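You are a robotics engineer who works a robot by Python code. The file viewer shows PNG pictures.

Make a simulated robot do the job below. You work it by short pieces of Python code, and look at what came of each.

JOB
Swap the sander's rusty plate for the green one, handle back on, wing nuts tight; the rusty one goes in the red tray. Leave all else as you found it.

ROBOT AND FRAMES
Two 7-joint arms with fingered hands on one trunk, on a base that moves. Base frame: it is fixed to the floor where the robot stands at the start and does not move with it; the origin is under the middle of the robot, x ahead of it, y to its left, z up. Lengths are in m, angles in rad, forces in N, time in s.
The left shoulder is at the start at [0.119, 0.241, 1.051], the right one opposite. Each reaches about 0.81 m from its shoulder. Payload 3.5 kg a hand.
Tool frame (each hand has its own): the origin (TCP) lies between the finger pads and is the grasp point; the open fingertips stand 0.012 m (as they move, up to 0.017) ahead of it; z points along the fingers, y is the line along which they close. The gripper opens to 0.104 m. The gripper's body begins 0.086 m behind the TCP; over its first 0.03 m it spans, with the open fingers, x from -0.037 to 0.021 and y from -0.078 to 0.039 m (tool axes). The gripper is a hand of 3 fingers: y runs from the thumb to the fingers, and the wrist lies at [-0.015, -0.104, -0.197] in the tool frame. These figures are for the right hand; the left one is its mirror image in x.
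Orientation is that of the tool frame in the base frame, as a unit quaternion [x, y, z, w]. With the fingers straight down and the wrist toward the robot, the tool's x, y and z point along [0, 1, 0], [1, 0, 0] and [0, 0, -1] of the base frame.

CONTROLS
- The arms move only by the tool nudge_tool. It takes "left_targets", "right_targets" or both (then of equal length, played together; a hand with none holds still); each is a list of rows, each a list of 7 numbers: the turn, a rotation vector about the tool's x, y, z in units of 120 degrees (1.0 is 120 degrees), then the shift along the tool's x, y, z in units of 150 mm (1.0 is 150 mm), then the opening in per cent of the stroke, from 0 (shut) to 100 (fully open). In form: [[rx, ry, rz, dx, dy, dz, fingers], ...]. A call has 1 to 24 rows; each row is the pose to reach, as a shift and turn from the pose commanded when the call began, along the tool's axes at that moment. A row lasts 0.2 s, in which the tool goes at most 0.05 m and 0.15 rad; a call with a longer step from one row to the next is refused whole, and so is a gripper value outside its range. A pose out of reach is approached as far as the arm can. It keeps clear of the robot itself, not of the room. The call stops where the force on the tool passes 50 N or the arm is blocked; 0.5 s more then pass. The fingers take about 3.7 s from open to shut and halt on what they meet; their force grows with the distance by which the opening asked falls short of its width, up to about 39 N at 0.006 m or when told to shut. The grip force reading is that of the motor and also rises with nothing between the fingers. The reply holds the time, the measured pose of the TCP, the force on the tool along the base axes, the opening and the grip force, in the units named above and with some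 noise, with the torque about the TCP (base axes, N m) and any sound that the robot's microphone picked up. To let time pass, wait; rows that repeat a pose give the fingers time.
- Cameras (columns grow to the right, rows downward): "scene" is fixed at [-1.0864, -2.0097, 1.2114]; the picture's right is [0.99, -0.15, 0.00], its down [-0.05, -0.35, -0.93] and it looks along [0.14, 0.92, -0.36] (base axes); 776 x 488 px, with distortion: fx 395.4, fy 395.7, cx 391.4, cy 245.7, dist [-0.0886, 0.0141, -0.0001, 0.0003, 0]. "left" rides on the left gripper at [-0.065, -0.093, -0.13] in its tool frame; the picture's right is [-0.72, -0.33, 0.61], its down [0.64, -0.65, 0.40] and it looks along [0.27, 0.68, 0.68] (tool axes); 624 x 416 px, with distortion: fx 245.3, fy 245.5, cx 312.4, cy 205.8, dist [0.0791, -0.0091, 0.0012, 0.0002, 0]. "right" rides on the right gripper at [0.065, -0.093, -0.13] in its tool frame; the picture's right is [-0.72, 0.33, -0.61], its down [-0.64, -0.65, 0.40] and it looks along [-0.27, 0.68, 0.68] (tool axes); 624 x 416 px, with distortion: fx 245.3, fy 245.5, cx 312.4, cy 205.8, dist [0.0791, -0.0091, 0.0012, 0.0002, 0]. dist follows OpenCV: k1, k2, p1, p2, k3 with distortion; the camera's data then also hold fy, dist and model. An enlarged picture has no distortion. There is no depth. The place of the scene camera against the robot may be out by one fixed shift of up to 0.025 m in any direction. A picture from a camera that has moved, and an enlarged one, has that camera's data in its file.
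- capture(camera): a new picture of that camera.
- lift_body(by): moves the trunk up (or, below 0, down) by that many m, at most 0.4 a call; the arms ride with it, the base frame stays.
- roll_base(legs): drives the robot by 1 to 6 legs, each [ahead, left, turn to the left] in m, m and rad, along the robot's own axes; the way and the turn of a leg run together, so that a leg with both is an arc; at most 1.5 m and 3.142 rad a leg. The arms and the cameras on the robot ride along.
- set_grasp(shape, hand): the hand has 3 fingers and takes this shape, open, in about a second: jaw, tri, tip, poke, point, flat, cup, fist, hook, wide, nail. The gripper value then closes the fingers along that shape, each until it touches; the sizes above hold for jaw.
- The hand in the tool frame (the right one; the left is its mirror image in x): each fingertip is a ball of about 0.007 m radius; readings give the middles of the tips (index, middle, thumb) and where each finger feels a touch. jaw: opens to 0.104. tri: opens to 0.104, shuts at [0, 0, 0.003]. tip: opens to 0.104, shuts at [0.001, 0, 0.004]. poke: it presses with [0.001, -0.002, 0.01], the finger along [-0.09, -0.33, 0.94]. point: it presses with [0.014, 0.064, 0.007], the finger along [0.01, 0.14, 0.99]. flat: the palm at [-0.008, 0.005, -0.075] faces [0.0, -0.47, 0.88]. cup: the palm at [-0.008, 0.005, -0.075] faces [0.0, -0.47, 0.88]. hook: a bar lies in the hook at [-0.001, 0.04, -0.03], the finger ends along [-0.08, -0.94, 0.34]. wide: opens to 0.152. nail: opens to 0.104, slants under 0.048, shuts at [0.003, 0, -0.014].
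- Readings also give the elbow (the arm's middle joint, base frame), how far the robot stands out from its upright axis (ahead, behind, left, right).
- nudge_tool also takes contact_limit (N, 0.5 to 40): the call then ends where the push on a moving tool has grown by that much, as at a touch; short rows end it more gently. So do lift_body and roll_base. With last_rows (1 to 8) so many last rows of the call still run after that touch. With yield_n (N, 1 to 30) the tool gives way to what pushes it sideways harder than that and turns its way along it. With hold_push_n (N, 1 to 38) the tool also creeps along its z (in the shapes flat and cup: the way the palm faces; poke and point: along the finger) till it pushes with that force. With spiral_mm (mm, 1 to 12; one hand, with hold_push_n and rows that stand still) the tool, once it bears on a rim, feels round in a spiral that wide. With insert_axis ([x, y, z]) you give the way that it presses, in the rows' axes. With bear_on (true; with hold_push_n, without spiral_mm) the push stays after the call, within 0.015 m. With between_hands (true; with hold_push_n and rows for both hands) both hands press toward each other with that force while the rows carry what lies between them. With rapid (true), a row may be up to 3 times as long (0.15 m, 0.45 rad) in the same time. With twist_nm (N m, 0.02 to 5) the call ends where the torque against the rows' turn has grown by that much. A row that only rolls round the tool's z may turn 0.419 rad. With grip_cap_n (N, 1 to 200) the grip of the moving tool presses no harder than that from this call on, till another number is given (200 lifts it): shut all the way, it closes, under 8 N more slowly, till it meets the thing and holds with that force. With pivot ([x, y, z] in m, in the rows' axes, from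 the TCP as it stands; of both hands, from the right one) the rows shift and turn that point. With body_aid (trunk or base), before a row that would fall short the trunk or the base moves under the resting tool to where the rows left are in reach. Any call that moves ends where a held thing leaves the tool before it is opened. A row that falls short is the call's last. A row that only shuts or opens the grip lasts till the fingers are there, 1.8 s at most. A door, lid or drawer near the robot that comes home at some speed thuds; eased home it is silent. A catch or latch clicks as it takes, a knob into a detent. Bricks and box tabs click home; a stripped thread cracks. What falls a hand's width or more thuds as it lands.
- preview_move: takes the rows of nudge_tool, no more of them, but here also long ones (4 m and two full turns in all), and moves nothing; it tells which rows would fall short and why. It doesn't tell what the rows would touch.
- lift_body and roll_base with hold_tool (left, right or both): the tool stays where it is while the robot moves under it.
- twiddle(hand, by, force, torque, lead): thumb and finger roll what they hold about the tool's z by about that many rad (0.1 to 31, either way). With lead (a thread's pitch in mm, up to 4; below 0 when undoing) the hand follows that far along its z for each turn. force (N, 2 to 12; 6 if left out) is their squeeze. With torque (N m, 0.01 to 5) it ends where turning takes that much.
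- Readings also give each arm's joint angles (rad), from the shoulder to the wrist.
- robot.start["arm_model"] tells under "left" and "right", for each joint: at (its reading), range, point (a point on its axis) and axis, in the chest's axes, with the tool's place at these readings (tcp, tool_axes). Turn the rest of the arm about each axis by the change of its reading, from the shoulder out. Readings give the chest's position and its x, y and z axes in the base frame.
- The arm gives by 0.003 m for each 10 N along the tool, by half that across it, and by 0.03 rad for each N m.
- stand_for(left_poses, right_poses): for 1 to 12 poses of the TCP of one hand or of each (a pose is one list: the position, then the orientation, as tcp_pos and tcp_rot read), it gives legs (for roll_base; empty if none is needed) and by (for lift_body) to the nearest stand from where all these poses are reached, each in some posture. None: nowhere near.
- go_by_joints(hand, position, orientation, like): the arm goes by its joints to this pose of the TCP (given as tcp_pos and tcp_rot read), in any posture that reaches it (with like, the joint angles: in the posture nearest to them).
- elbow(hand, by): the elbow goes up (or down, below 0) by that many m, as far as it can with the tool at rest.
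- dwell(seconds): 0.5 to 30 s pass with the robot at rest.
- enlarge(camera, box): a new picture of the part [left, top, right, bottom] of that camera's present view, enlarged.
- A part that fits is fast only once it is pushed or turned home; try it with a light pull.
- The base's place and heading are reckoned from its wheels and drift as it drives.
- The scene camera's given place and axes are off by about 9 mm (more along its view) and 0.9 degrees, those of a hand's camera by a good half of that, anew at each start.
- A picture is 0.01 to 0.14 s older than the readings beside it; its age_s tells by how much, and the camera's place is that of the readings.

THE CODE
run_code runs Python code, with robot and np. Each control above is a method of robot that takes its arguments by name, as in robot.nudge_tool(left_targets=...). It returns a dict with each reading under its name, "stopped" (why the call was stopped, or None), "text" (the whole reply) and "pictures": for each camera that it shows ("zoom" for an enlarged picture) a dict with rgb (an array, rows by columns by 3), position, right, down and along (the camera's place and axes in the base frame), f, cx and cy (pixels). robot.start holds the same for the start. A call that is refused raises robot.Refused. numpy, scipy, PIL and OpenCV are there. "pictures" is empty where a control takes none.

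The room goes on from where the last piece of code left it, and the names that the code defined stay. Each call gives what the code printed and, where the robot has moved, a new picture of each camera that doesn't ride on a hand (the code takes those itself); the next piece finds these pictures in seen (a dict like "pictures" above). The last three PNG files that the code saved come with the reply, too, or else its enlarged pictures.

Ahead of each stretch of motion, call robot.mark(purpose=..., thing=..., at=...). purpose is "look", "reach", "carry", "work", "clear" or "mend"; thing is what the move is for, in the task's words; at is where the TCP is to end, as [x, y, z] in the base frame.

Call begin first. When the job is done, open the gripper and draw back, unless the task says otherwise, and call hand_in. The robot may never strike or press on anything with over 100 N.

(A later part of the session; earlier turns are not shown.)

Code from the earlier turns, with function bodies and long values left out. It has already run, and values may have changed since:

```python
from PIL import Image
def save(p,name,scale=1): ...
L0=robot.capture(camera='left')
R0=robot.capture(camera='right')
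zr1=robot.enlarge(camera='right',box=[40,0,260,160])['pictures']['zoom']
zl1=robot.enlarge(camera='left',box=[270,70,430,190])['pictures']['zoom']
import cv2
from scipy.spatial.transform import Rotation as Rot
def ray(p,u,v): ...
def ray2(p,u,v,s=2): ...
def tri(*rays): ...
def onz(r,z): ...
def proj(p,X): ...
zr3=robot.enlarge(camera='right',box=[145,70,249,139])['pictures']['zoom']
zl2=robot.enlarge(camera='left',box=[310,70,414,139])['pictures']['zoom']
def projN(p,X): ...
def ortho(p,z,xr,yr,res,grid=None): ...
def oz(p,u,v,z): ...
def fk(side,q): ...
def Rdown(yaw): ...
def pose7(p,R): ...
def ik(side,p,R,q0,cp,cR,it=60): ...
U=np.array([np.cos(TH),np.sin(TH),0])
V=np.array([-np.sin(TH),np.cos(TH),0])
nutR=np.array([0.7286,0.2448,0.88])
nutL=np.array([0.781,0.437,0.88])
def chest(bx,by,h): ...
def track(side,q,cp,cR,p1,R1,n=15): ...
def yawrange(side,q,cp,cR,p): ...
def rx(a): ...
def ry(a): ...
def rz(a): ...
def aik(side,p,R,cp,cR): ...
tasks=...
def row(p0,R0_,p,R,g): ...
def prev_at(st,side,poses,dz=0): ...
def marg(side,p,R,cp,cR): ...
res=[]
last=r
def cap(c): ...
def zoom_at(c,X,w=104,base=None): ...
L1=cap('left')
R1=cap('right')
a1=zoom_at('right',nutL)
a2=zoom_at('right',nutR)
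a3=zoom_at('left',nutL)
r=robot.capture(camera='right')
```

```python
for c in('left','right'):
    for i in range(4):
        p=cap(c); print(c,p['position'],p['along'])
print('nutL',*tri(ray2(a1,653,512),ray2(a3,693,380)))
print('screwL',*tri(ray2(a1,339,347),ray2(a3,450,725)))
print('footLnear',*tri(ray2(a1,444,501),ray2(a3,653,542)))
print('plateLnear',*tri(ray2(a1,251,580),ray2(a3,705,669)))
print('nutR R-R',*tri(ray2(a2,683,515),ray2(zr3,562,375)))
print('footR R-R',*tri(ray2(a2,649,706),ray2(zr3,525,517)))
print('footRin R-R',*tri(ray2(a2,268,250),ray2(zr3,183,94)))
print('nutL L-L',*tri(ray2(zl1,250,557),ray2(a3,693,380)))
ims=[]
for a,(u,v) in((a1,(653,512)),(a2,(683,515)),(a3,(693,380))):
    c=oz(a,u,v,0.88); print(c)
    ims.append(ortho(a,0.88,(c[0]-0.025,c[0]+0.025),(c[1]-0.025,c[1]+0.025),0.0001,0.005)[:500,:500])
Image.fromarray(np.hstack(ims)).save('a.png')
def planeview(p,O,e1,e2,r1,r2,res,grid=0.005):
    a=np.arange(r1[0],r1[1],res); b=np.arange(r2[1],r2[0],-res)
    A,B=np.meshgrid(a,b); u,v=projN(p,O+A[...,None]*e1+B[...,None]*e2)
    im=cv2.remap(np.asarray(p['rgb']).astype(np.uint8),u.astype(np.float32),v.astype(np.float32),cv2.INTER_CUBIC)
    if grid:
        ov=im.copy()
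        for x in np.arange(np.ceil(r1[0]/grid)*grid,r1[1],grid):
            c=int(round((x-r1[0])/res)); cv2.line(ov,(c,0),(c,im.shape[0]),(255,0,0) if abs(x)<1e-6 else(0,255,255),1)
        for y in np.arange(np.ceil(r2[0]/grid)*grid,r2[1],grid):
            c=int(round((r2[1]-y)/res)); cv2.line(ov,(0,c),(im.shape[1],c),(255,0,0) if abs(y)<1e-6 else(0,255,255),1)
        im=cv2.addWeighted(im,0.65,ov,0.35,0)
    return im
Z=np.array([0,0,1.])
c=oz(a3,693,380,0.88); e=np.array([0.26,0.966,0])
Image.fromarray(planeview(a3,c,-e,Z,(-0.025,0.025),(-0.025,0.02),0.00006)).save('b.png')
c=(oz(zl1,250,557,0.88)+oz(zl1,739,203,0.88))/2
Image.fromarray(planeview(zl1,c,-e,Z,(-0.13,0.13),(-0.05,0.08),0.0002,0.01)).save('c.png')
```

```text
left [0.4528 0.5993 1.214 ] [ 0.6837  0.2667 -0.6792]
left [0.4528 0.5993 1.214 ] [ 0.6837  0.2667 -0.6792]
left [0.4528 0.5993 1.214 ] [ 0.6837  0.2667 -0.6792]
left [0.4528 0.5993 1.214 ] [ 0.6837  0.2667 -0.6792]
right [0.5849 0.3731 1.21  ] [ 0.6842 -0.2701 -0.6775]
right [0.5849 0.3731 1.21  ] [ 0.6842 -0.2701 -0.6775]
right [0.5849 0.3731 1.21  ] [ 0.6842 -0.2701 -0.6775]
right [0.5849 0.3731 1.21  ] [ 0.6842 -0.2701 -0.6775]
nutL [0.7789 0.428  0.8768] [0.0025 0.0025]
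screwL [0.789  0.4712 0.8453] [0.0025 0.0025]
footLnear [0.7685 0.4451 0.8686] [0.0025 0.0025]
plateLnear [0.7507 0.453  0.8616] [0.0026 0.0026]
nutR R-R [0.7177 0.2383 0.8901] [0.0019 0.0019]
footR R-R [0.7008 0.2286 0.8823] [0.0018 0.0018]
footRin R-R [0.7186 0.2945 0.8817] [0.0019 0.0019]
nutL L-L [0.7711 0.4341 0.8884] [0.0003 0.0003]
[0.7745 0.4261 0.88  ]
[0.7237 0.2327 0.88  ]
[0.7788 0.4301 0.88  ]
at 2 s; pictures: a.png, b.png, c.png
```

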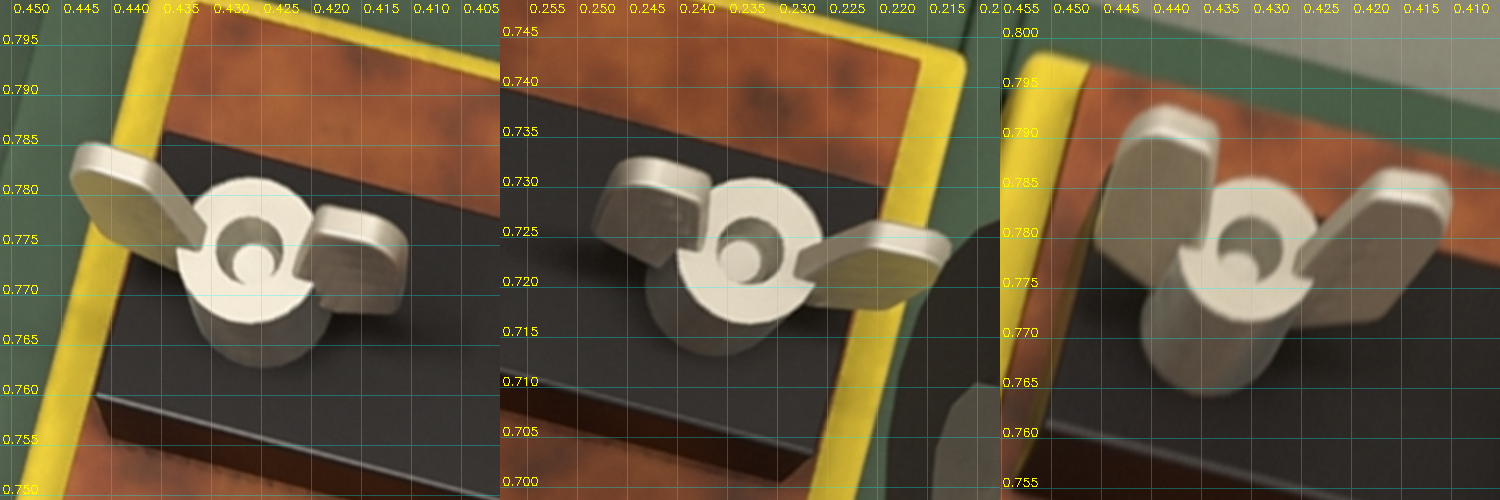

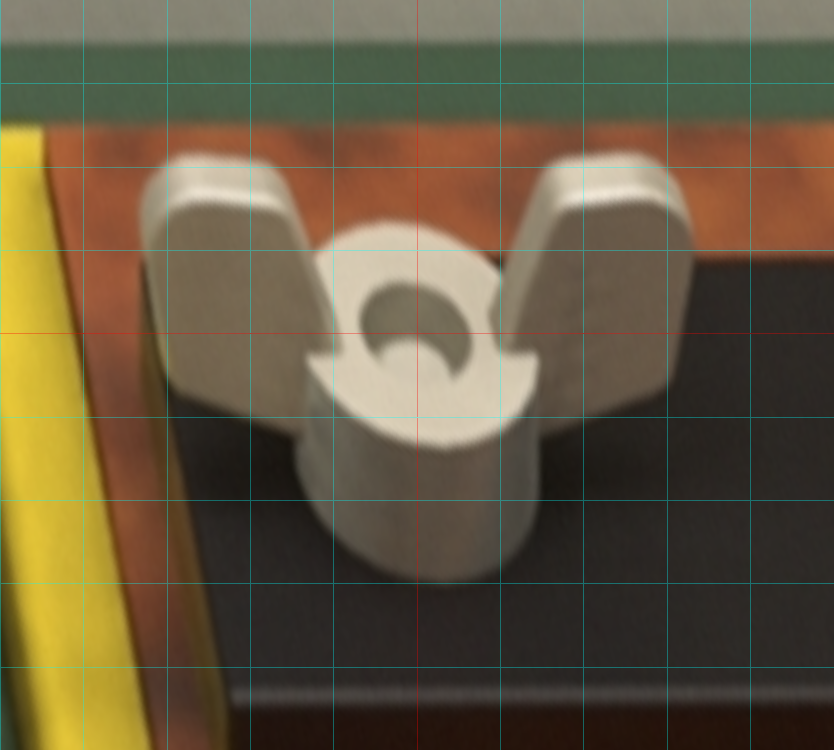

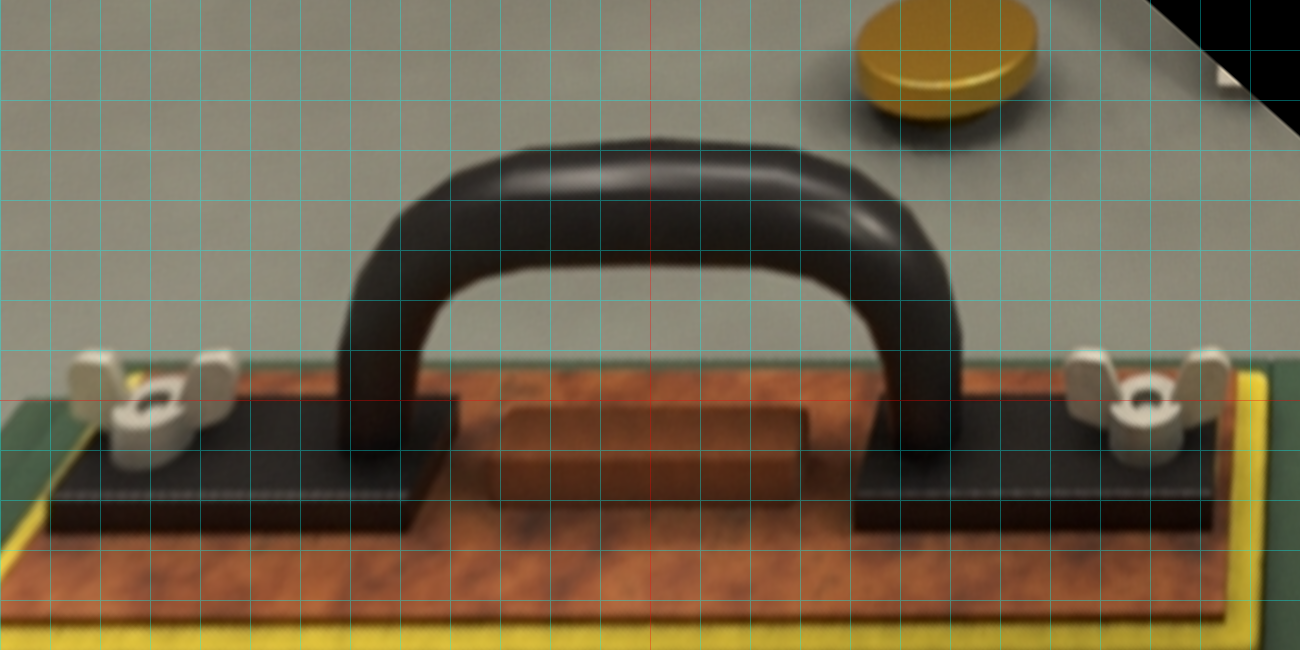

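```python
def tcp(r,s): return np.array(r[s+'_tcp_pos']),Rot.from_quat(r[s+'_tcp_rot']).as_matrix()
def draw(p,pts,s=1,rad=None):
    im=np.asarray(p['rgb']).astype(np.uint8)
    im=cv2.resize(im,None,fx=s,fy=s,interpolation=cv2.INTER_CUBIC)
    for X in pts:
        u,v=(proj(p,X)+0.5)*s-0.5
        if abs(u)>1e4 or abs(v)>1e4: continue
        cv2.drawMarker(im,(int(round(u)),int(round(v))),(255,0,0),0,9,1)
        if rad:
            d=X-p['position']; d/=np.linalg.norm(d); e1=np.cross(d,[0,0,1.]); e1/=np.linalg.norm(e1); e2=np.cross(d,e1)
            P=np.array([(proj(p,X+rad*(np.cos(t)*e1+np.sin(t)*e2))+0.5)*s-0.5 for t in np.linspace(0,6.28,40)])
            cv2.polylines(im,[np.round(P).astype(np.int32)],True,(0,255,255),1)
    return im
ft={}
ims=[]
for s in('left','right'):
    p,R=tcp(last,s); T=[p+R@np.array(t) for t in last[s+'_fingertips']]
    z1=zoom_at(s,(T[0]+T[1])/2); z2=zoom_at(s,T[2]); ft[s]=(z1,z2)
    ims.append(np.hstack([draw(z1,T,1,0.007),draw(z2,T,1,0.007)]))
Image.fromarray(np.vstack(ims)).save('a.png')
```

```text
at 2 s; pictures: a.png
```

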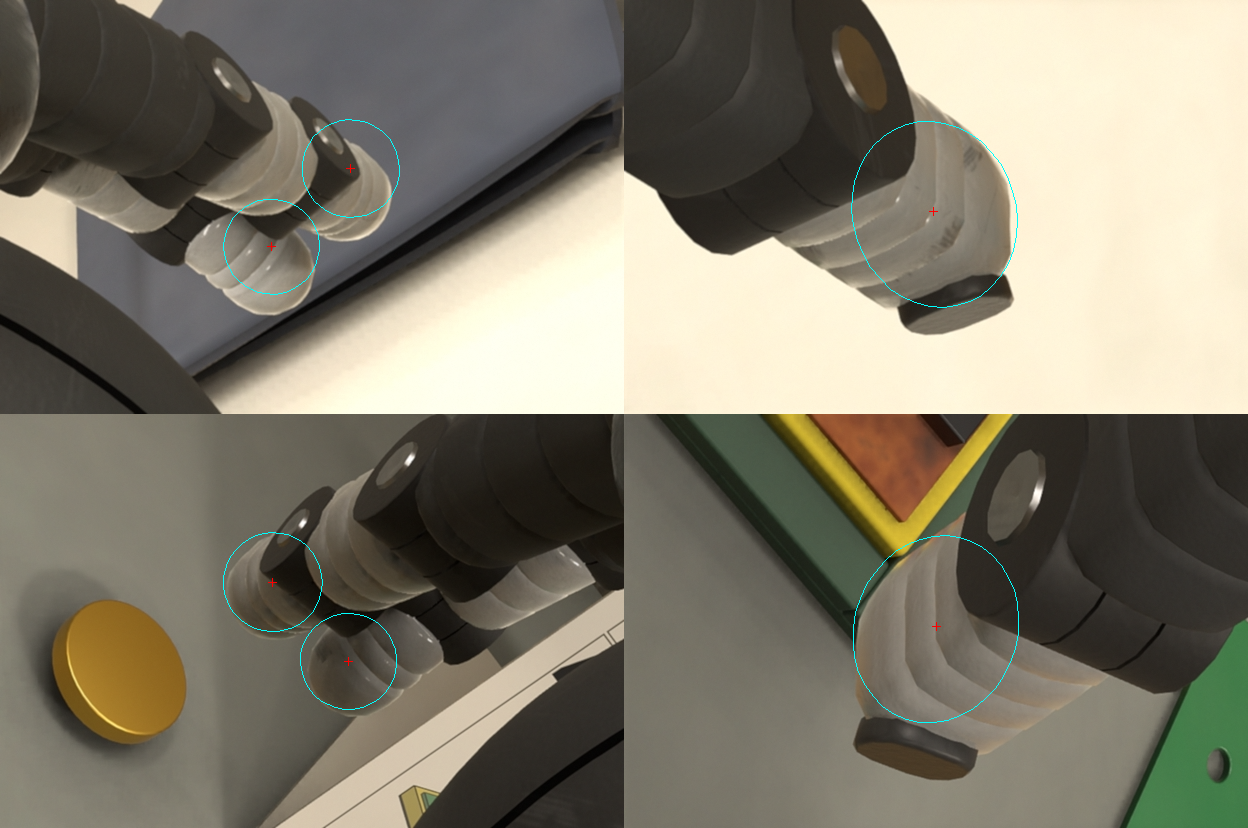

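```python
CMD={s:[np.array(last[s+'_tcp_pos']),Rdown(-0.001),100.] for s in('left','right')}
CMD['left'][0]=np.array([0.5462,0.6634,1.0845]); CMD['right'][0]=np.array([0.6779,0.3088,1.0802])
LOG=[]
def uv(u,v,z): return u*U+v*V+np.array([0,0,z])
def ease(n): 
    t=np.arange(1,n+1)/n; return 0.5*t+0.5*(0.5-0.5*np.cos(np.pi*t))
def seg(a,b,n=None,v=0.04,w=0.12,smooth=True):
    rv=Rot.from_matrix(b[1]@a[1].T).as_rotvec(); k=1.3 if smooth else 1
    if n is None: n=max(1,int(np.ceil(k*max(np.linalg.norm(np.array(b[0])-a[0])/v,np.linalg.norm(rv)/w))))
    ss=ease(n) if smooth else np.arange(1,n+1)/n
    return [[a[0]+s*(np.array(b[0])-a[0]),Rot.from_rotvec(rv*s).as_matrix()@a[1],a[2]+s*(b[2]-a[2])] for s in ss]
def mkrows(left,right):
    kw={}; n=max(len(x) for x in(left,right) if x)
    for s,x in(('left',left),('right',right)):
        if x:
            x=list(x)+[x[-1]]*(n-len(x))
            kw[s+'_targets']=[row(CMD[s][0],CMD[s][1],*q) for q in x]
    return kw
def prev(left=None,right=None): print(robot.preview_move(**mkrows(left,right))['text'])
def yawof(R): return np.arctan2(R[1,1],R[0,1])
def brief(r,s):
    p,R=tcp(r,s)
    print(s,'t',r['clock'],'p',p,'err mm',np.round((p-CMD[s][0])*1000,1),'rot',np.round(Rot.from_matrix(R@CMD[s][1].T).as_rotvec(),3),'F',r[s+'_force'],'M',r[s+'_moment'],'w',r[s+'_gripper_width'],'g',r[s+'_grasp_force'])
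    print('   tips',r[s+'_fingertips'],'q',r[s+'_joint angles'],'el',r[s+'_elbow'])
    ex={k:v for k,v in r.items() if k not in robot.start and not k.startswith('left' if s=='right' else 'right')}
    if ex or r['stopped']: print('   ',r['stopped'],ex)
def go(left=None,right=None,quiet=False,**kw):
    global last
    r=robot.nudge_tool(**mkrows(left,right),**kw); last=r
    for s,x in(('left',left),('right',right)):
        if x:
            CMD[s]=[np.array(x[-1][0],float),x[-1][1].copy(),x[-1][2]]
            if not quiet or r['stopped']: brief(r,s)
            if r['stopped'] or any(k in kw for k in('hold_push_n','yield_n')):
                p,R=tcp(r,s); CMD[s][0]=p
                if 'yield_n' in kw or (r['stopped'] and np.abs(x[-1][1]-x[0][1]).max()>1e-6): CMD[s][1]=R
    LOG.append((r,{s:[CMD[s][0].copy(),CMD[s][1].copy()] for s in CMD}))
    return r
nutR=np.array([0.7255,0.2335,0.88]); nutL=np.array([0.777,0.427,0.88]); ya=-0.259
Lt=[nutR+[0,0,0.085]+0.02*V,Rdown(ya),40]; Rt=[uv(0.66,0.11,0.96),Rdown(0.85),45]
pl=seg(CMD['left'],Lt,16); pr=seg(CMD['right'],Rt,12)
prev(pl,pr)
cp,cR=chest(0.19,0.27,0); print(marg('right',Rt[0],Rt[1],cp,cR),marg('left',Lt[0],Lt[1],cp,cR))
prev([[nutR+[0,0,0.08],Rdown(ya),40]]+[[nutR,Rdown(ya+a),40] for a in np.arange(0,3.3,0.3)],[Rt])
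```

```text
right hand would fall short: row 10, 11, 12, 13, 14, 15, 16 (row 10: joint 7 at its end (1 is at the shoulder); short by 0.009 m and 0.017 rad; another posture of the arm reaches the last pose; with body_aid the robot looks for a place from which the rows are in reach)
left fingertips at the last pose, as now bent (base frame): [[0.784, 0.232, 0.963], [0.79, 0.248, 0.962], [0.673, 0.267, 0.964]]
right fingertips at the last pose, as now bent (base frame): [[0.7, -0.003, 0.956], [0.713, -0.013, 0.955], [0.627, -0.094, 0.957]]
0.13128084410378055 0.6712069593108061
left hand would fall short: row 9, 10, 11, 12 (row 9: joint 2, 6 at its end (1 is at the shoulder); short by 0.003 m and 0.175 rad; no clear posture reaches the last pose from here; it does with the base 0.1 m ahead and 0.0 to the left; it does with the tool turned by [-0.209, -0.489, 0.0] rad about the base axes; with body_aid the robot looks for a place from which the rows are in reach)
right hand would fall short: row 1, 2, 3, 4, 5, 6, 7, 8, 9, 10, 11, 12 (row 1: joint 7 at its end (1 is at the shoulder); short by 0.053 m and 0.122 rad; another posture of the arm reaches the last pose; with body_aid the robot looks for a place from which the rows are in reach)
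left fingertips at the last pose, as now bent (base frame): [[0.674, 0.261, 0.878], [0.666, 0.246, 0.877], [0.779, 0.21, 0.879]]
right fingertips at the last pose, as now bent (base frame): [[0.7, -0.003, 0.956], [0.713, -0.013, 0.955], [0.627, -0.094, 0.957]]
at 2 s; pictures: scene
```

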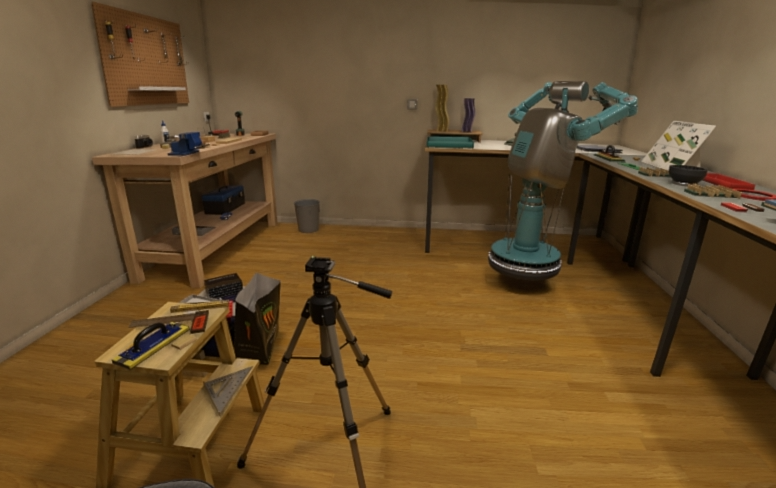

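```python
CAMT={'left':(np.array([-0.065,-0.093,-0.13]),None),'right':(np.array([0.065,-0.093,-0.13]),None)}
def orth(M): u,_,v=np.linalg.svd(M); return u@v
for s,ps in(('left',(L0['pictures']['left'],L1)),('right',(R0['pictures']['right'],R1))):
    M=sum(Rdown(0).T@np.array([p['right'],p['down'],p['along']]).T for p in ps); CAMT[s]=(CAMT[s][0],orth(M))
def fakecam(s,p,R):
    C=R@CAMT[s][1]; return dict(position=p+R@CAMT[s][0],right=C[:,0],down=C[:,1],along=C[:,2],f=245.3,cx=312.4,cy=205.8,dist=[0.0791,-0.0091,0.0012,0.0002,0])
for (u,v,z,y,t) in[(0.66,0.12,0.97,0.55,0.0),(0.68,0.12,0.97,0.55,0.3),(0.70,0.14,0.98,0.6,0.4),(0.70,0.14,0.98,0.75,0.4),(0.72,0.14,0.98,0.75,0.3)]:
    R=Rdown(y)@rx(np.array(-t)); p=uv(u,v,z); c=fakecam('right',p,R)
    print((u,v,z,y,t),R[:,2],round(marg('right',p,R,cp,cR),2),proj(c,nutR),proj(c,nutL))
    prev(None,seg(CMD['right'],[p,R,45],12))
```

```text
(0.66, 0.12, 0.97, 0.55, 0.0) [ 0.  0. -1.] 0.08 [192.6011  51.3162] [170.7527 -59.8996]
every row is in reach
right fingertips at the last pose, as now bent (base frame): [[0.715, -0.005, 0.966], [0.724, -0.019, 0.965], [0.618, -0.071, 0.967]]
(0.68, 0.12, 0.97, 0.55, 0.3) [ 0.2519  0.1545 -0.9553] 0.14 [142.9824  84.3099] [122.1356  -0.6987]
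every row is in reach
right fingertips at the last pose, as now bent (base frame): [[0.732, -0.011, 0.983], [0.742, -0.025, 0.983], [0.64, -0.074, 0.949]]
(0.7, 0.14, 0.98, 0.6, 0.4) [ 0.3214  0.2199 -0.9211] 0.21 [122.6617 109.5453] [111.4593  31.8151]
every row is in reach
right fingertips at the last pose, as now bent (base frame): [[0.754, 0.005, 0.999], [0.764, -0.008, 0.998], [0.668, -0.061, 0.954]]
(0.7, 0.14, 0.98, 0.75, 0.4) [ 0.2849  0.2654 -0.9211] 0.26 [160.8994 123.4579] [162.9851  63.2631]
right hand would fall short: row 11, 12 (row 11: joint 7 at its end (1 is at the shoulder); short by 0.024 m and 0.052 rad; another posture of the arm reaches the last pose; with body_aid the robot looks for a place from which the rows are in reach)
right fingertips at the last pose, as now bent (base frame): [[0.748, 0.011, 0.999], [0.76, -0.001, 0.998], [0.673, -0.067, 0.954]]
(0.72, 0.14, 0.98, 0.75, 0.3) [ 0.2162  0.2014 -0.9553] 0.21 [154.1684 102.1664] [162.3234  36.599 ]
right hand would fall short: row 11, 12 (row 11: joint 7 at its end (1 is at the shoulder); short by 0.023 m and 0.07 rad; another posture of the arm reaches the last pose; with body_aid the robot looks for a place from which the rows are in reach)
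right fingertips at the last pose, as now bent (base frame): [[0.768, 0.007, 0.993], [0.781, -0.004, 0.993], [0.69, -0.073, 0.96]]
at 2 s; pictures: scene
```

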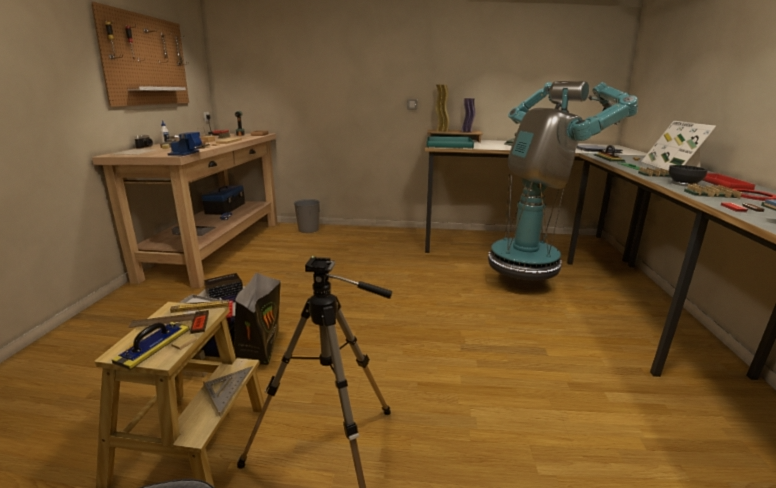

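```python
Lt=[nutR+[0,0,0.085],Rdown(ya),36]; Rt=[uv(0.69,0.13,0.98),Rdown(0.55)@rx(np.array(-0.4)),40]
pl=seg(CMD['left'],Lt,16); pr=seg(CMD['right'],Rt,12)
VIEWS={}
VIEWS['R1']=dict(side='right',stand=1,read=last,cmd=[CMD['right'][0].copy(),CMD['right'][1].copy()],pics=[a1,a2,zoom_at('right',(nutL+nutR)/2,330)])
VIEWS['L1']=dict(side='left',stand=1,read=last,cmd=[CMD['left'][0].copy(),CMD['left'][1].copy()],pics=[a3,zoom_at('left',(nutL+nutR)/2,230)])
VIEWS['R0']=dict(side='right',stand=0,read=robot.start,cmd=[np.array(robot.start['right_tcp_pos']),Rdown(0)],pics=[zr1,zr3])
VIEWS['L0']=dict(side='left',stand=0,read=robot.start,cmd=[np.array(robot.start['left_tcp_pos']),Rdown(0)],pics=[zl1,zl2])
robot.mark(purpose='reach',thing='right wing nut',at=list(map(float,nutR)))
r=go(pl,pr)
def view(name,s,targets,stand=1):
    b=cap(s); pics=[zoom_at(s,X,w,b) for X,w in targets]
    VIEWS[name]=dict(side=s,stand=stand,read=last,cmd=[CMD[s][0].copy(),CMD[s][1].copy()],pics=pics,full=b); return pics
P=view('L2','left',[(nutR,120),(nutL,120),((nutL+nutR)/2,330)]); Q=view('R2','right',[(nutR,104),(nutL,104),((nutL+nutR)/2,220)])
def tile(pics,cols=2,name='a.png'):
    ims=[np.asarray(p['rgb'] if isinstance(p,dict) else p).astype(np.uint8) for p in pics]
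    h=min(i.shape[0] for i in ims); w=min(i.shape[1] for i in ims); ims=[i[:h,:w] for i in ims]
    while len(ims)%cols: ims.append(0*ims[0])
    Image.fromarray(np.vstack([np.hstack(ims[i:i+cols]) for i in range(0,len(ims),cols)])).save(name)
save(P[0],'a.png',2); save(Q[0],'b.png',2); tile([VIEWS['L2']['full'],VIEWS['R2']['full'],P[1],Q[2]],2,'c.png')
```

```text
left t 6.8 p [0.7254 0.2336 0.9669] err mm [-0.1  0.1  1.9] rot [-0.    -0.003 -0.002] F [0.5, 0.7, 0.2] M [0.01, 0.01, -0.01] w 0.0353 g 0.0
   tips [[-0.006, 0.0267, 0.0042], [0.0114, 0.0251, 0.0038], [0.0004, -0.026, 0.0029]] q [1.998, 0.215, -1.349, 1.773, -2.004, 1.604, -1.887] el [0.6067, 0.5477, 1.1019]
    None {"left joints allow a turn about the tool's z of": [0.873, -1.745]}
right t 6.8 p [ 0.7006 -0.0353  0.9782] err mm [-0.5  2.4 -1.8] rot [-0.003  0.002 -0.012] F [0.0, -0.5, -0.1] M [0.0, 0.01, -0.02] w 0.0421 g 0.0
   tips [[0.0065, 0.028, 0.0037], [-0.0114, 0.0279, 0.0042], [-0.0001, -0.0286, 0.003]] q [1.892, 1.614, -1.344, 2.225, -1.522, 0.742, -3.014] el [0.3212, -0.2738, 1.0556]
    None {"right joints allow a turn about the tool's z of": [6.109, 0.0]}
at 7 s; pictures: scene, a.png, b.png, c.png
```

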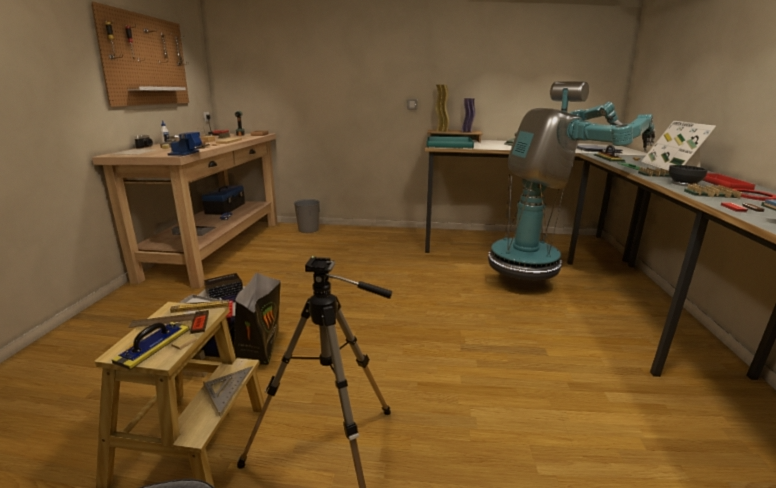

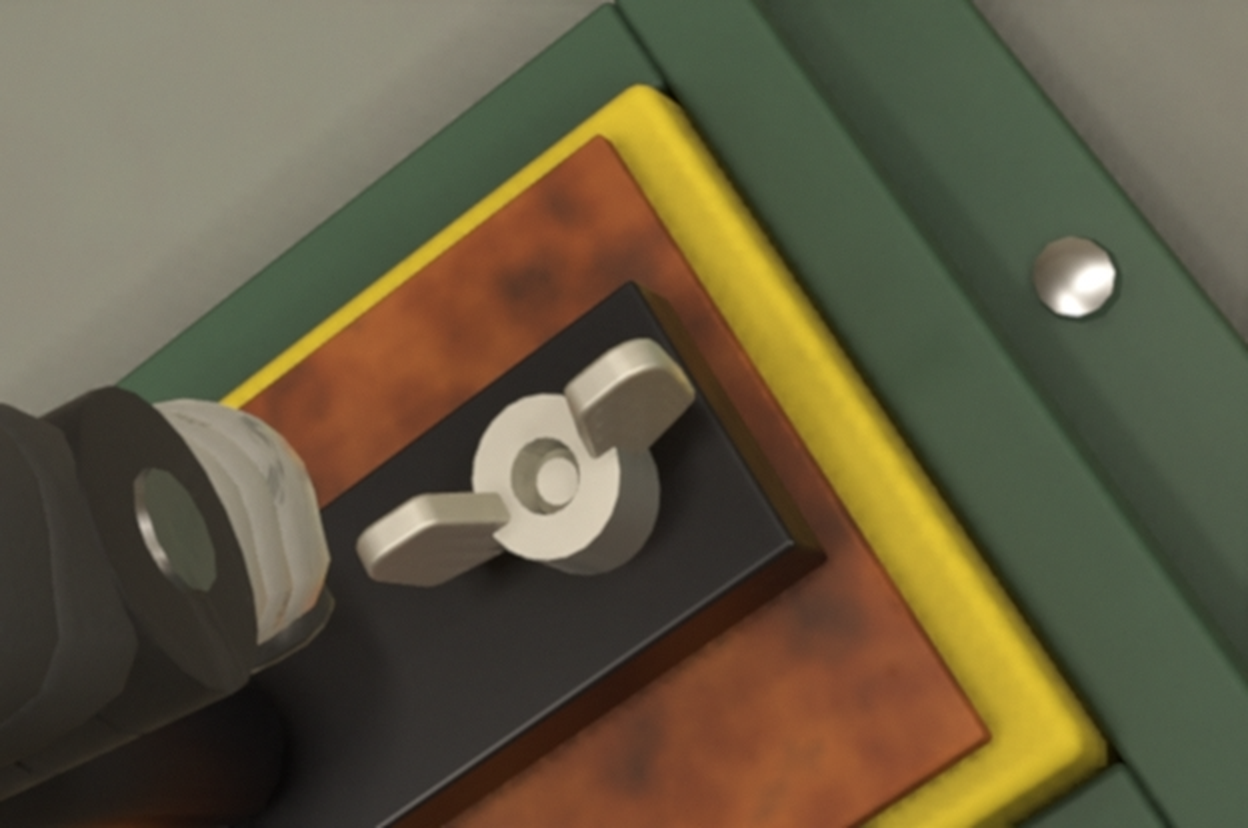

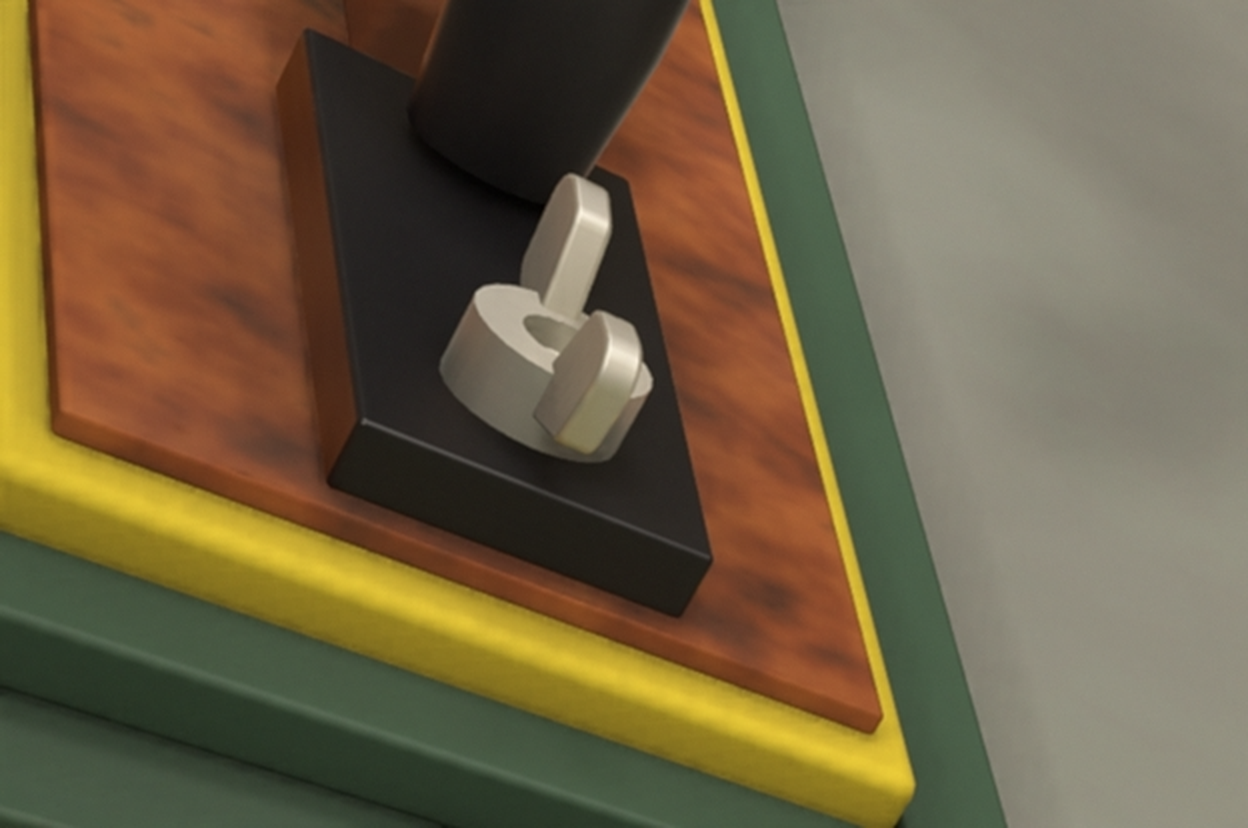

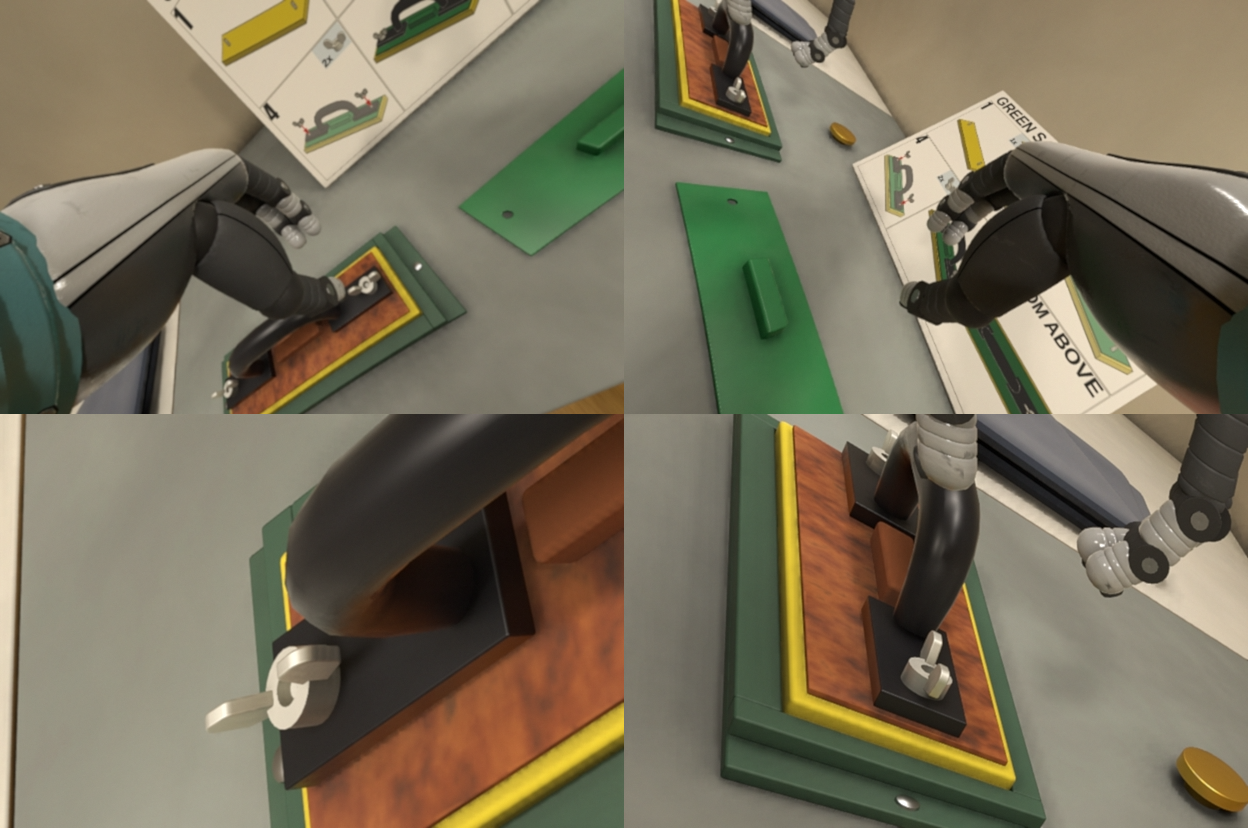

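```python
from scipy.optimize import least_squares
DIM0=dict(fw=0.0135,fo=0.115,fi=0.045,fh=0.008,nh=0.008,s=0.1,pw=0.032,pl=0.118,sl=0.145,js=-0.016,jw=0.05,jl=0.153,j0=-0.017,wl=0.137,j1=-0.008,jb=0.,ja=0.)
def kp(n,D):
    sg=-1 if n[1]=='R' else 1; t=n[0]; rest=n[2:]
    if t=='n': return np.array([0,sg*D['s'],D['fh']+D['nh']])
    J=np.array([D['jb'],D['ja'],0])
    if t=='s': return np.array([0,sg*D['sl'],D['js']])+J
    inner=rest.startswith('i'); rest=rest[1:] if inner else rest
    sb=-1 if rest[0]=='n' else 1; bot=rest.endswith('b')
    if t=='f': return np.array([sb*D['fw'],sg*(D['fi'] if inner else D['fo']),0 if bot else D['fh']])
    if t=='p': return np.array([sb*D['pw'],sg*D['pl'],0])
    if t=='j': return np.array([sb*D['jw'],sg*D['jl'],D['j0']])+J
    if t=='w': return np.array([sb*D['jw'],sg*D['wl'],D['j1']])+J
OBS=[]
def nrm(p,u,v,s=2): return np.array([((u+0.5)/s-0.5-p['cx'])/p['f'],((v+0.5)/s-0.5-p['cy'])/p['f']])
def add(vn,p,s=2,**k):
    for n,(u,v) in k.items(): OBS.append((vn,n,nrm(p,u,v,s),1.5/(p['f']*s)+0.0002))
add('R0',zr1,nR=(812,511),sR=(872,690),jRn=(755,757),jRf=(993,676),pRn=(744,613),pRf=(909,572),fRn=(794,573),fRf=(866,556),fRin=(645,391),fLin=(452,151),fLif=(542,151),wRn=(727,695),wRf=(973,621))
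add('R0',zr3,nR=(562,375),fRn=(525,517),fRf=(691,482),fRnb=(514,553),pRn=(403,610),pRf=(786,513),fRin=(183,94),sR=(697,779),wRn=(370,795),wRf=(928,626),jRf=(975,743))
add('L0',zl1,nR=(739,203),nL=(250,557),sR=(914,185),sL=(220,673),jRf=(890,93),pRn=(846,266),fRin=(612,353),fLin=(403,507),pLn=(254,669))
add('L0',zl2,nR=(679,356),fRn=(793,378),fRnb=(807,410),pRn=(859,463),fRin=(453,621),sR=(979,324),jRn=(1121,456),jRf=(935,163),wRn=(1012,483),wRf=(838,189))
add('R1',a1,nL=(653,512),sL=(339,347),fLn=(444,501),fLf=(662,403),pLn=(251,580),pLf=(755,359),jLf=(653,167),wLf=(751,233))
add('R1',a2,nR=(683,515),fRn=(649,706),fRin=(268,250),pRf=(851,452),wRf=(969,476),fRf=(789,527))
add('L1',a3,nL=(693,380),sL=(450,725),fLn=(653,542),fLnb=(663,574),pLn=(705,669),fLin=(1195,203),jLf=(283,584),wLf=(364,485),pLf=(507,421))
add('L2',P[0],nR=(545,476),fRn=(793,541),fRf=(632,281),fRnb=(826,557),pRn=(984,735),pRf=(598,135),sR=(1074,277))
add('L2',P[1],1,nL=(291,278),fLin=(510,222),fLn=(285,374))
add('R2',Q[0],fRn=(363,420),fRf=(711,560),fRnb=(329,482),fRfb=(681,616),pRn=(59,414),pRf=(881,718),fRin=(306,29),fRif=(627,181))
add('R2',Q[2],1,fLn=(224,28))
def toolpose(v):
    # mean of the readings and of the pose implied by the camera's data
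    s=v['side']; p=v['pics'][0]; C=orth(np.array([p['right'],p['down'],p['along']]).T); R1_=C@CAMT[s][1].T; p1=p['position']-R1_@CAMT[s][0]
    p2,R2_=tcp(v['read'],s); ps=[p1,p2]; Rs=R1_+R2_
    if np.linalg.norm(v['cmd'][0]-(p1+p2)/2)<0.002: ps.append(v['cmd'][0])
    return np.mean(ps,0),orth(Rs),p1,p2
for n,v in VIEWS.items():
    t=toolpose(v); print(n,(t[2]-v['cmd'][0])*1000,(t[3]-v['cmd'][0])*1000,Rot.from_matrix(t[1]@v['cmd'][1].T).as_rotvec())
def rv(x): return Rot.from_rotvec(x).as_matrix()
EXTRA=[]
def bundle(verbose=True):
    global DIM,HE,SP,VP
    vs=sorted({o[0] for o in OBS}); st=sorted({VIEWS[v]['stand'] for v in vs}); dk=list(DIM0); TP={v:toolpose(VIEWS[v]) for v in vs}
    def un(x):
        D={k:DIM0[k]+x[i] for i,k in enumerate(dk)}; i=len(dk)
        he={s:(CAMT[s][0]+x[i+6*j:i+6*j+3],rv(x[i+6*j+3:i+6*j+6])@CAMT[s][1]) for j,s in enumerate(('left','right'))}; i+=12
        z=0.863+x[i]; i+=1; sp={}
        for s in st: sp[s]=(np.array([0.751+x[i],0.331+x[i+1],z]),-0.26+x[i+2]); i+=3
        vp={}
        for v in vs: vp[v]=(TP[v][0]+x[i:i+3],rv(x[i+3:i+6])@TP[v][1]); i+=6
        return D,he,sp,vp
    n0=len(dk)+13+3*len(st)
    sig=np.r_[[0.0005 if k in('ja','jb') else 0.01 for k in dk],[0.003]*3,[0.006]*3,[0.003]*3,[0.006]*3,[1]*(1+3*len(st)),([0.0007]*3+[0.002]*3)*len(vs)]
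    def f(x):
        D,he,sp,vp=un(x); out=[]; T={}
        for v in vs:
            s=VIEWS[v]['side']; c=vp[v][0]+vp[v][1]@he[s][0]; C=vp[v][1]@he[s][1]; o,a=sp[VIEWS[v]['stand']]
            T[v]=(C.T@rz(np.array(a)),C.T@(o-c))
        for v,n,m,sg in OBS:
            X=T[v][0]@kp(n,D)+T[v][1]; e=(X[:2]/X[2]-m)/sg; out.append(e/(1+e@e/9)**0.25)
        for g in EXTRA: out.append(np.atleast_1d(g(D,he,sp,vp)))
        return np.r_[np.concatenate(out),x/sig]
    r=least_squares(f,np.zeros(len(sig)),x_scale=0.001,method='lm'); DIM,HE,SP,VP=un(r.x)
    sd=np.sqrt(np.diag(np.linalg.inv(r.jac.T@r.jac))); e=r.fun[:2*len(OBS)].reshape(-1,2)
    if verbose:
        print('rms',np.sqrt((e**2).mean()),[(o[0],o[1],np.round(x,1)) for o,x in zip(OBS,e) if np.linalg.norm(x)>2.5])
        print({k:round(v*1000,2) for k,v in DIM.items()}); i=len(dk)
        print('HE L',r.x[i:i+6],sd[i:i+6]);print('HE R',r.x[i+6:i+12],sd[i+6:i+12]); print(SP,sd[i+12:n0])
        for j,v in enumerate(vs): print(v,r.x[n0+6*j:n0+6*j+6])
bundle()
def S2W(X,st=1): return SP[st][0]+rz(np.array(SP[st][1]))@np.array(X,float)
print(S2W(kp('nR',DIM)),S2W(kp('nL',DIM)))
```

```text
R1 [ 0.0257 -0.8472 -0.1079] [0.  0.5 0.3] [ 0.0002  0.0005 -0.0006]
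L1 [-0.39    0.7386 -0.5734] [ 0.3 -1.   0.5] [-0.0018  0.0001 -0.0001]
R0 [ 0.4742 -0.7527  0.108 ] [0. 0. 0.] [0.0012 0.0009 0.0002]
L0 [ 0.3899 -0.7387  1.8735] [0. 0. 0.] [-0.0003 -0.0008  0.0004]
L2 [-0.7553  1.5077  2.1664] [-0.1  0.1  1.9] [ 0.0001 -0.0026 -0.0022]
R2 [-1.0058 -0.5371 -3.3692] [-0.5245  2.4409 -1.8   ] [-0.0045  0.0015 -0.0109]
rms 0.8386846604320959 [('R0', 'fRnb', array([-2.3,  1.8])), ('L0', 'fLin', array([-2.8,  0.6])), ('L1', 'fLnb', array([1.6, 2.1])), ('R2', 'fRnb', array([-0.5,  2.8])), ('R2', 'fRfb', array([-2.4,  1.5]))]
{'fw': np.float64(13.61), 'fo': np.float64(110.59), 'fi': np.float64(42.28), 'fh': np.float64(7.95), 'nh': np.float64(8.23), 's': np.float64(96.94), 'pw': np.float64(31.78), 'pl': np.float64(113.74), 'sl': np.float64(140.41), 'js': np.float64(-15.9), 'jw': np.float64(48.05), 'jl': np.float64(148.06), 'j0': np.float64(-17.41), 'wl': np.float64(132.01), 'j1': np.float64(-9.21), 'jb': np.float64(-0.02), 'ja': np.float64(0.07)}
HE L [-0.0016 -0.0017 -0.0028  0.0008 -0.0049  0.0065] [0.0017 0.0015 0.002  0.0024 0.0019 0.0023]
HE R [-0.0004  0.002   0.0041 -0.0086  0.001  -0.0005] [0.0016 0.0014 0.0021 0.0025 0.002  0.0025]
{0: (array([0.7467, 0.3339, 0.8709]), np.float64(-0.2565916642387113)), 1: (array([0.7485, 0.3315, 0.8709]), np.float64(-0.25979276140859403))} [0.002  0.0017 0.002  0.003  0.0014 0.0017 0.0023]
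L0 [-0.0001  0.      0.     -0.0009  0.0005  0.0005]
L1 [ 0.      0.0001  0.0001  0.     -0.0005  0.0004]
L2 [-0.     -0.0002 -0.      0.0004 -0.     -0.0016]
R0 [ 0.0001 -0.      0.0003  0.0004 -0.0009 -0.0008]
R1 [-0.0001 -0.0001 -0.0002 -0.0007  0.0002 -0.0001]
R2 [ 0.0002  0.0002 -0.0002  0.0001 -0.0003  0.001 ]
[0.7236 0.2378 0.8871] [0.7734 0.4251 0.8871]
at 7 s; pictures: none, as the robot has not moved
```

```python
ya=SP[1][1]; nutR=S2W(kp('nR',DIM)); nutL=S2W(kp('nL',DIM))
GO=np.array([0.002,0.0,0.0])  # hub axis in left tool frame
def grip_pose(c,yaw,z,g,off=GO):
    R=Rdown(yaw); p=np.array([c[0],c[1],z])-R@np.array([off[0],off[1],0]); return [p,R,g]
r=go(seg(CMD['left'],grip_pose(nutR,ya,0.910,27),5))
P=view('L3','left',[(nutR,120),(nutL,120),((nutL+nutR)/2,330)]); Q=view('R3','right',[(nutR+[0,0,0.012],104),((nutL+nutR)/2,220)])
def calcam(p,s,pose=None):
    q=dict(p)
    if pose is None:
        C=orth(np.array([p['right'],p['down'],p['along']]).T); R=C@CAMT[s][1].T; t=p['position']-R@CAMT[s][0]
    else: t,R=pose[:2]
    C=R@HE[s][1]; q.update(position=t+R@HE[s][0],right=C[:,0],down=C[:,1],along=C[:,2]); return q
def tips(s,pose=None,r=None):
    r=r or last; p,R=pose[:2] if pose is not None else tcp(r,s); return [p+R@np.array(t) for t in r[s+'_fingertips']]
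tp=toolpose(VIEWS['L3']); T=tips('left',tp)
Image.fromarray(draw(calcam(P[0],'left',tp),T+[nutR],2,0.007)).save('a.png')
Image.fromarray(draw(calcam(Q[0],'right',VP['R2']),T+[nutR],2,0.007)).save('b.png')
save(P[2],'c.png',2)
```

```text
left t 8.2 p [0.723  0.2362 0.911 ] err mm [-0.1  0.4  1. ] rot [-0.    -0.003 -0.001] F [-0.4, 0.7, -0.2] M [0.01, 0.0, -0.01] w 0.0289 g 0.1
   tips [[-0.0057, 0.0216, 0.0042], [0.0104, 0.0216, 0.004], [0.0003, -0.0214, 0.0023]] q [1.908, 0.244, -1.431, 1.847, -2.107, 1.545, -1.824] el [0.6101, 0.5537, 1.0706]
    None {"left joints allow a turn about the tool's z of": [0.873, -1.92]}
at 8 s; pictures: scene, a.png, b.png, c.png
```

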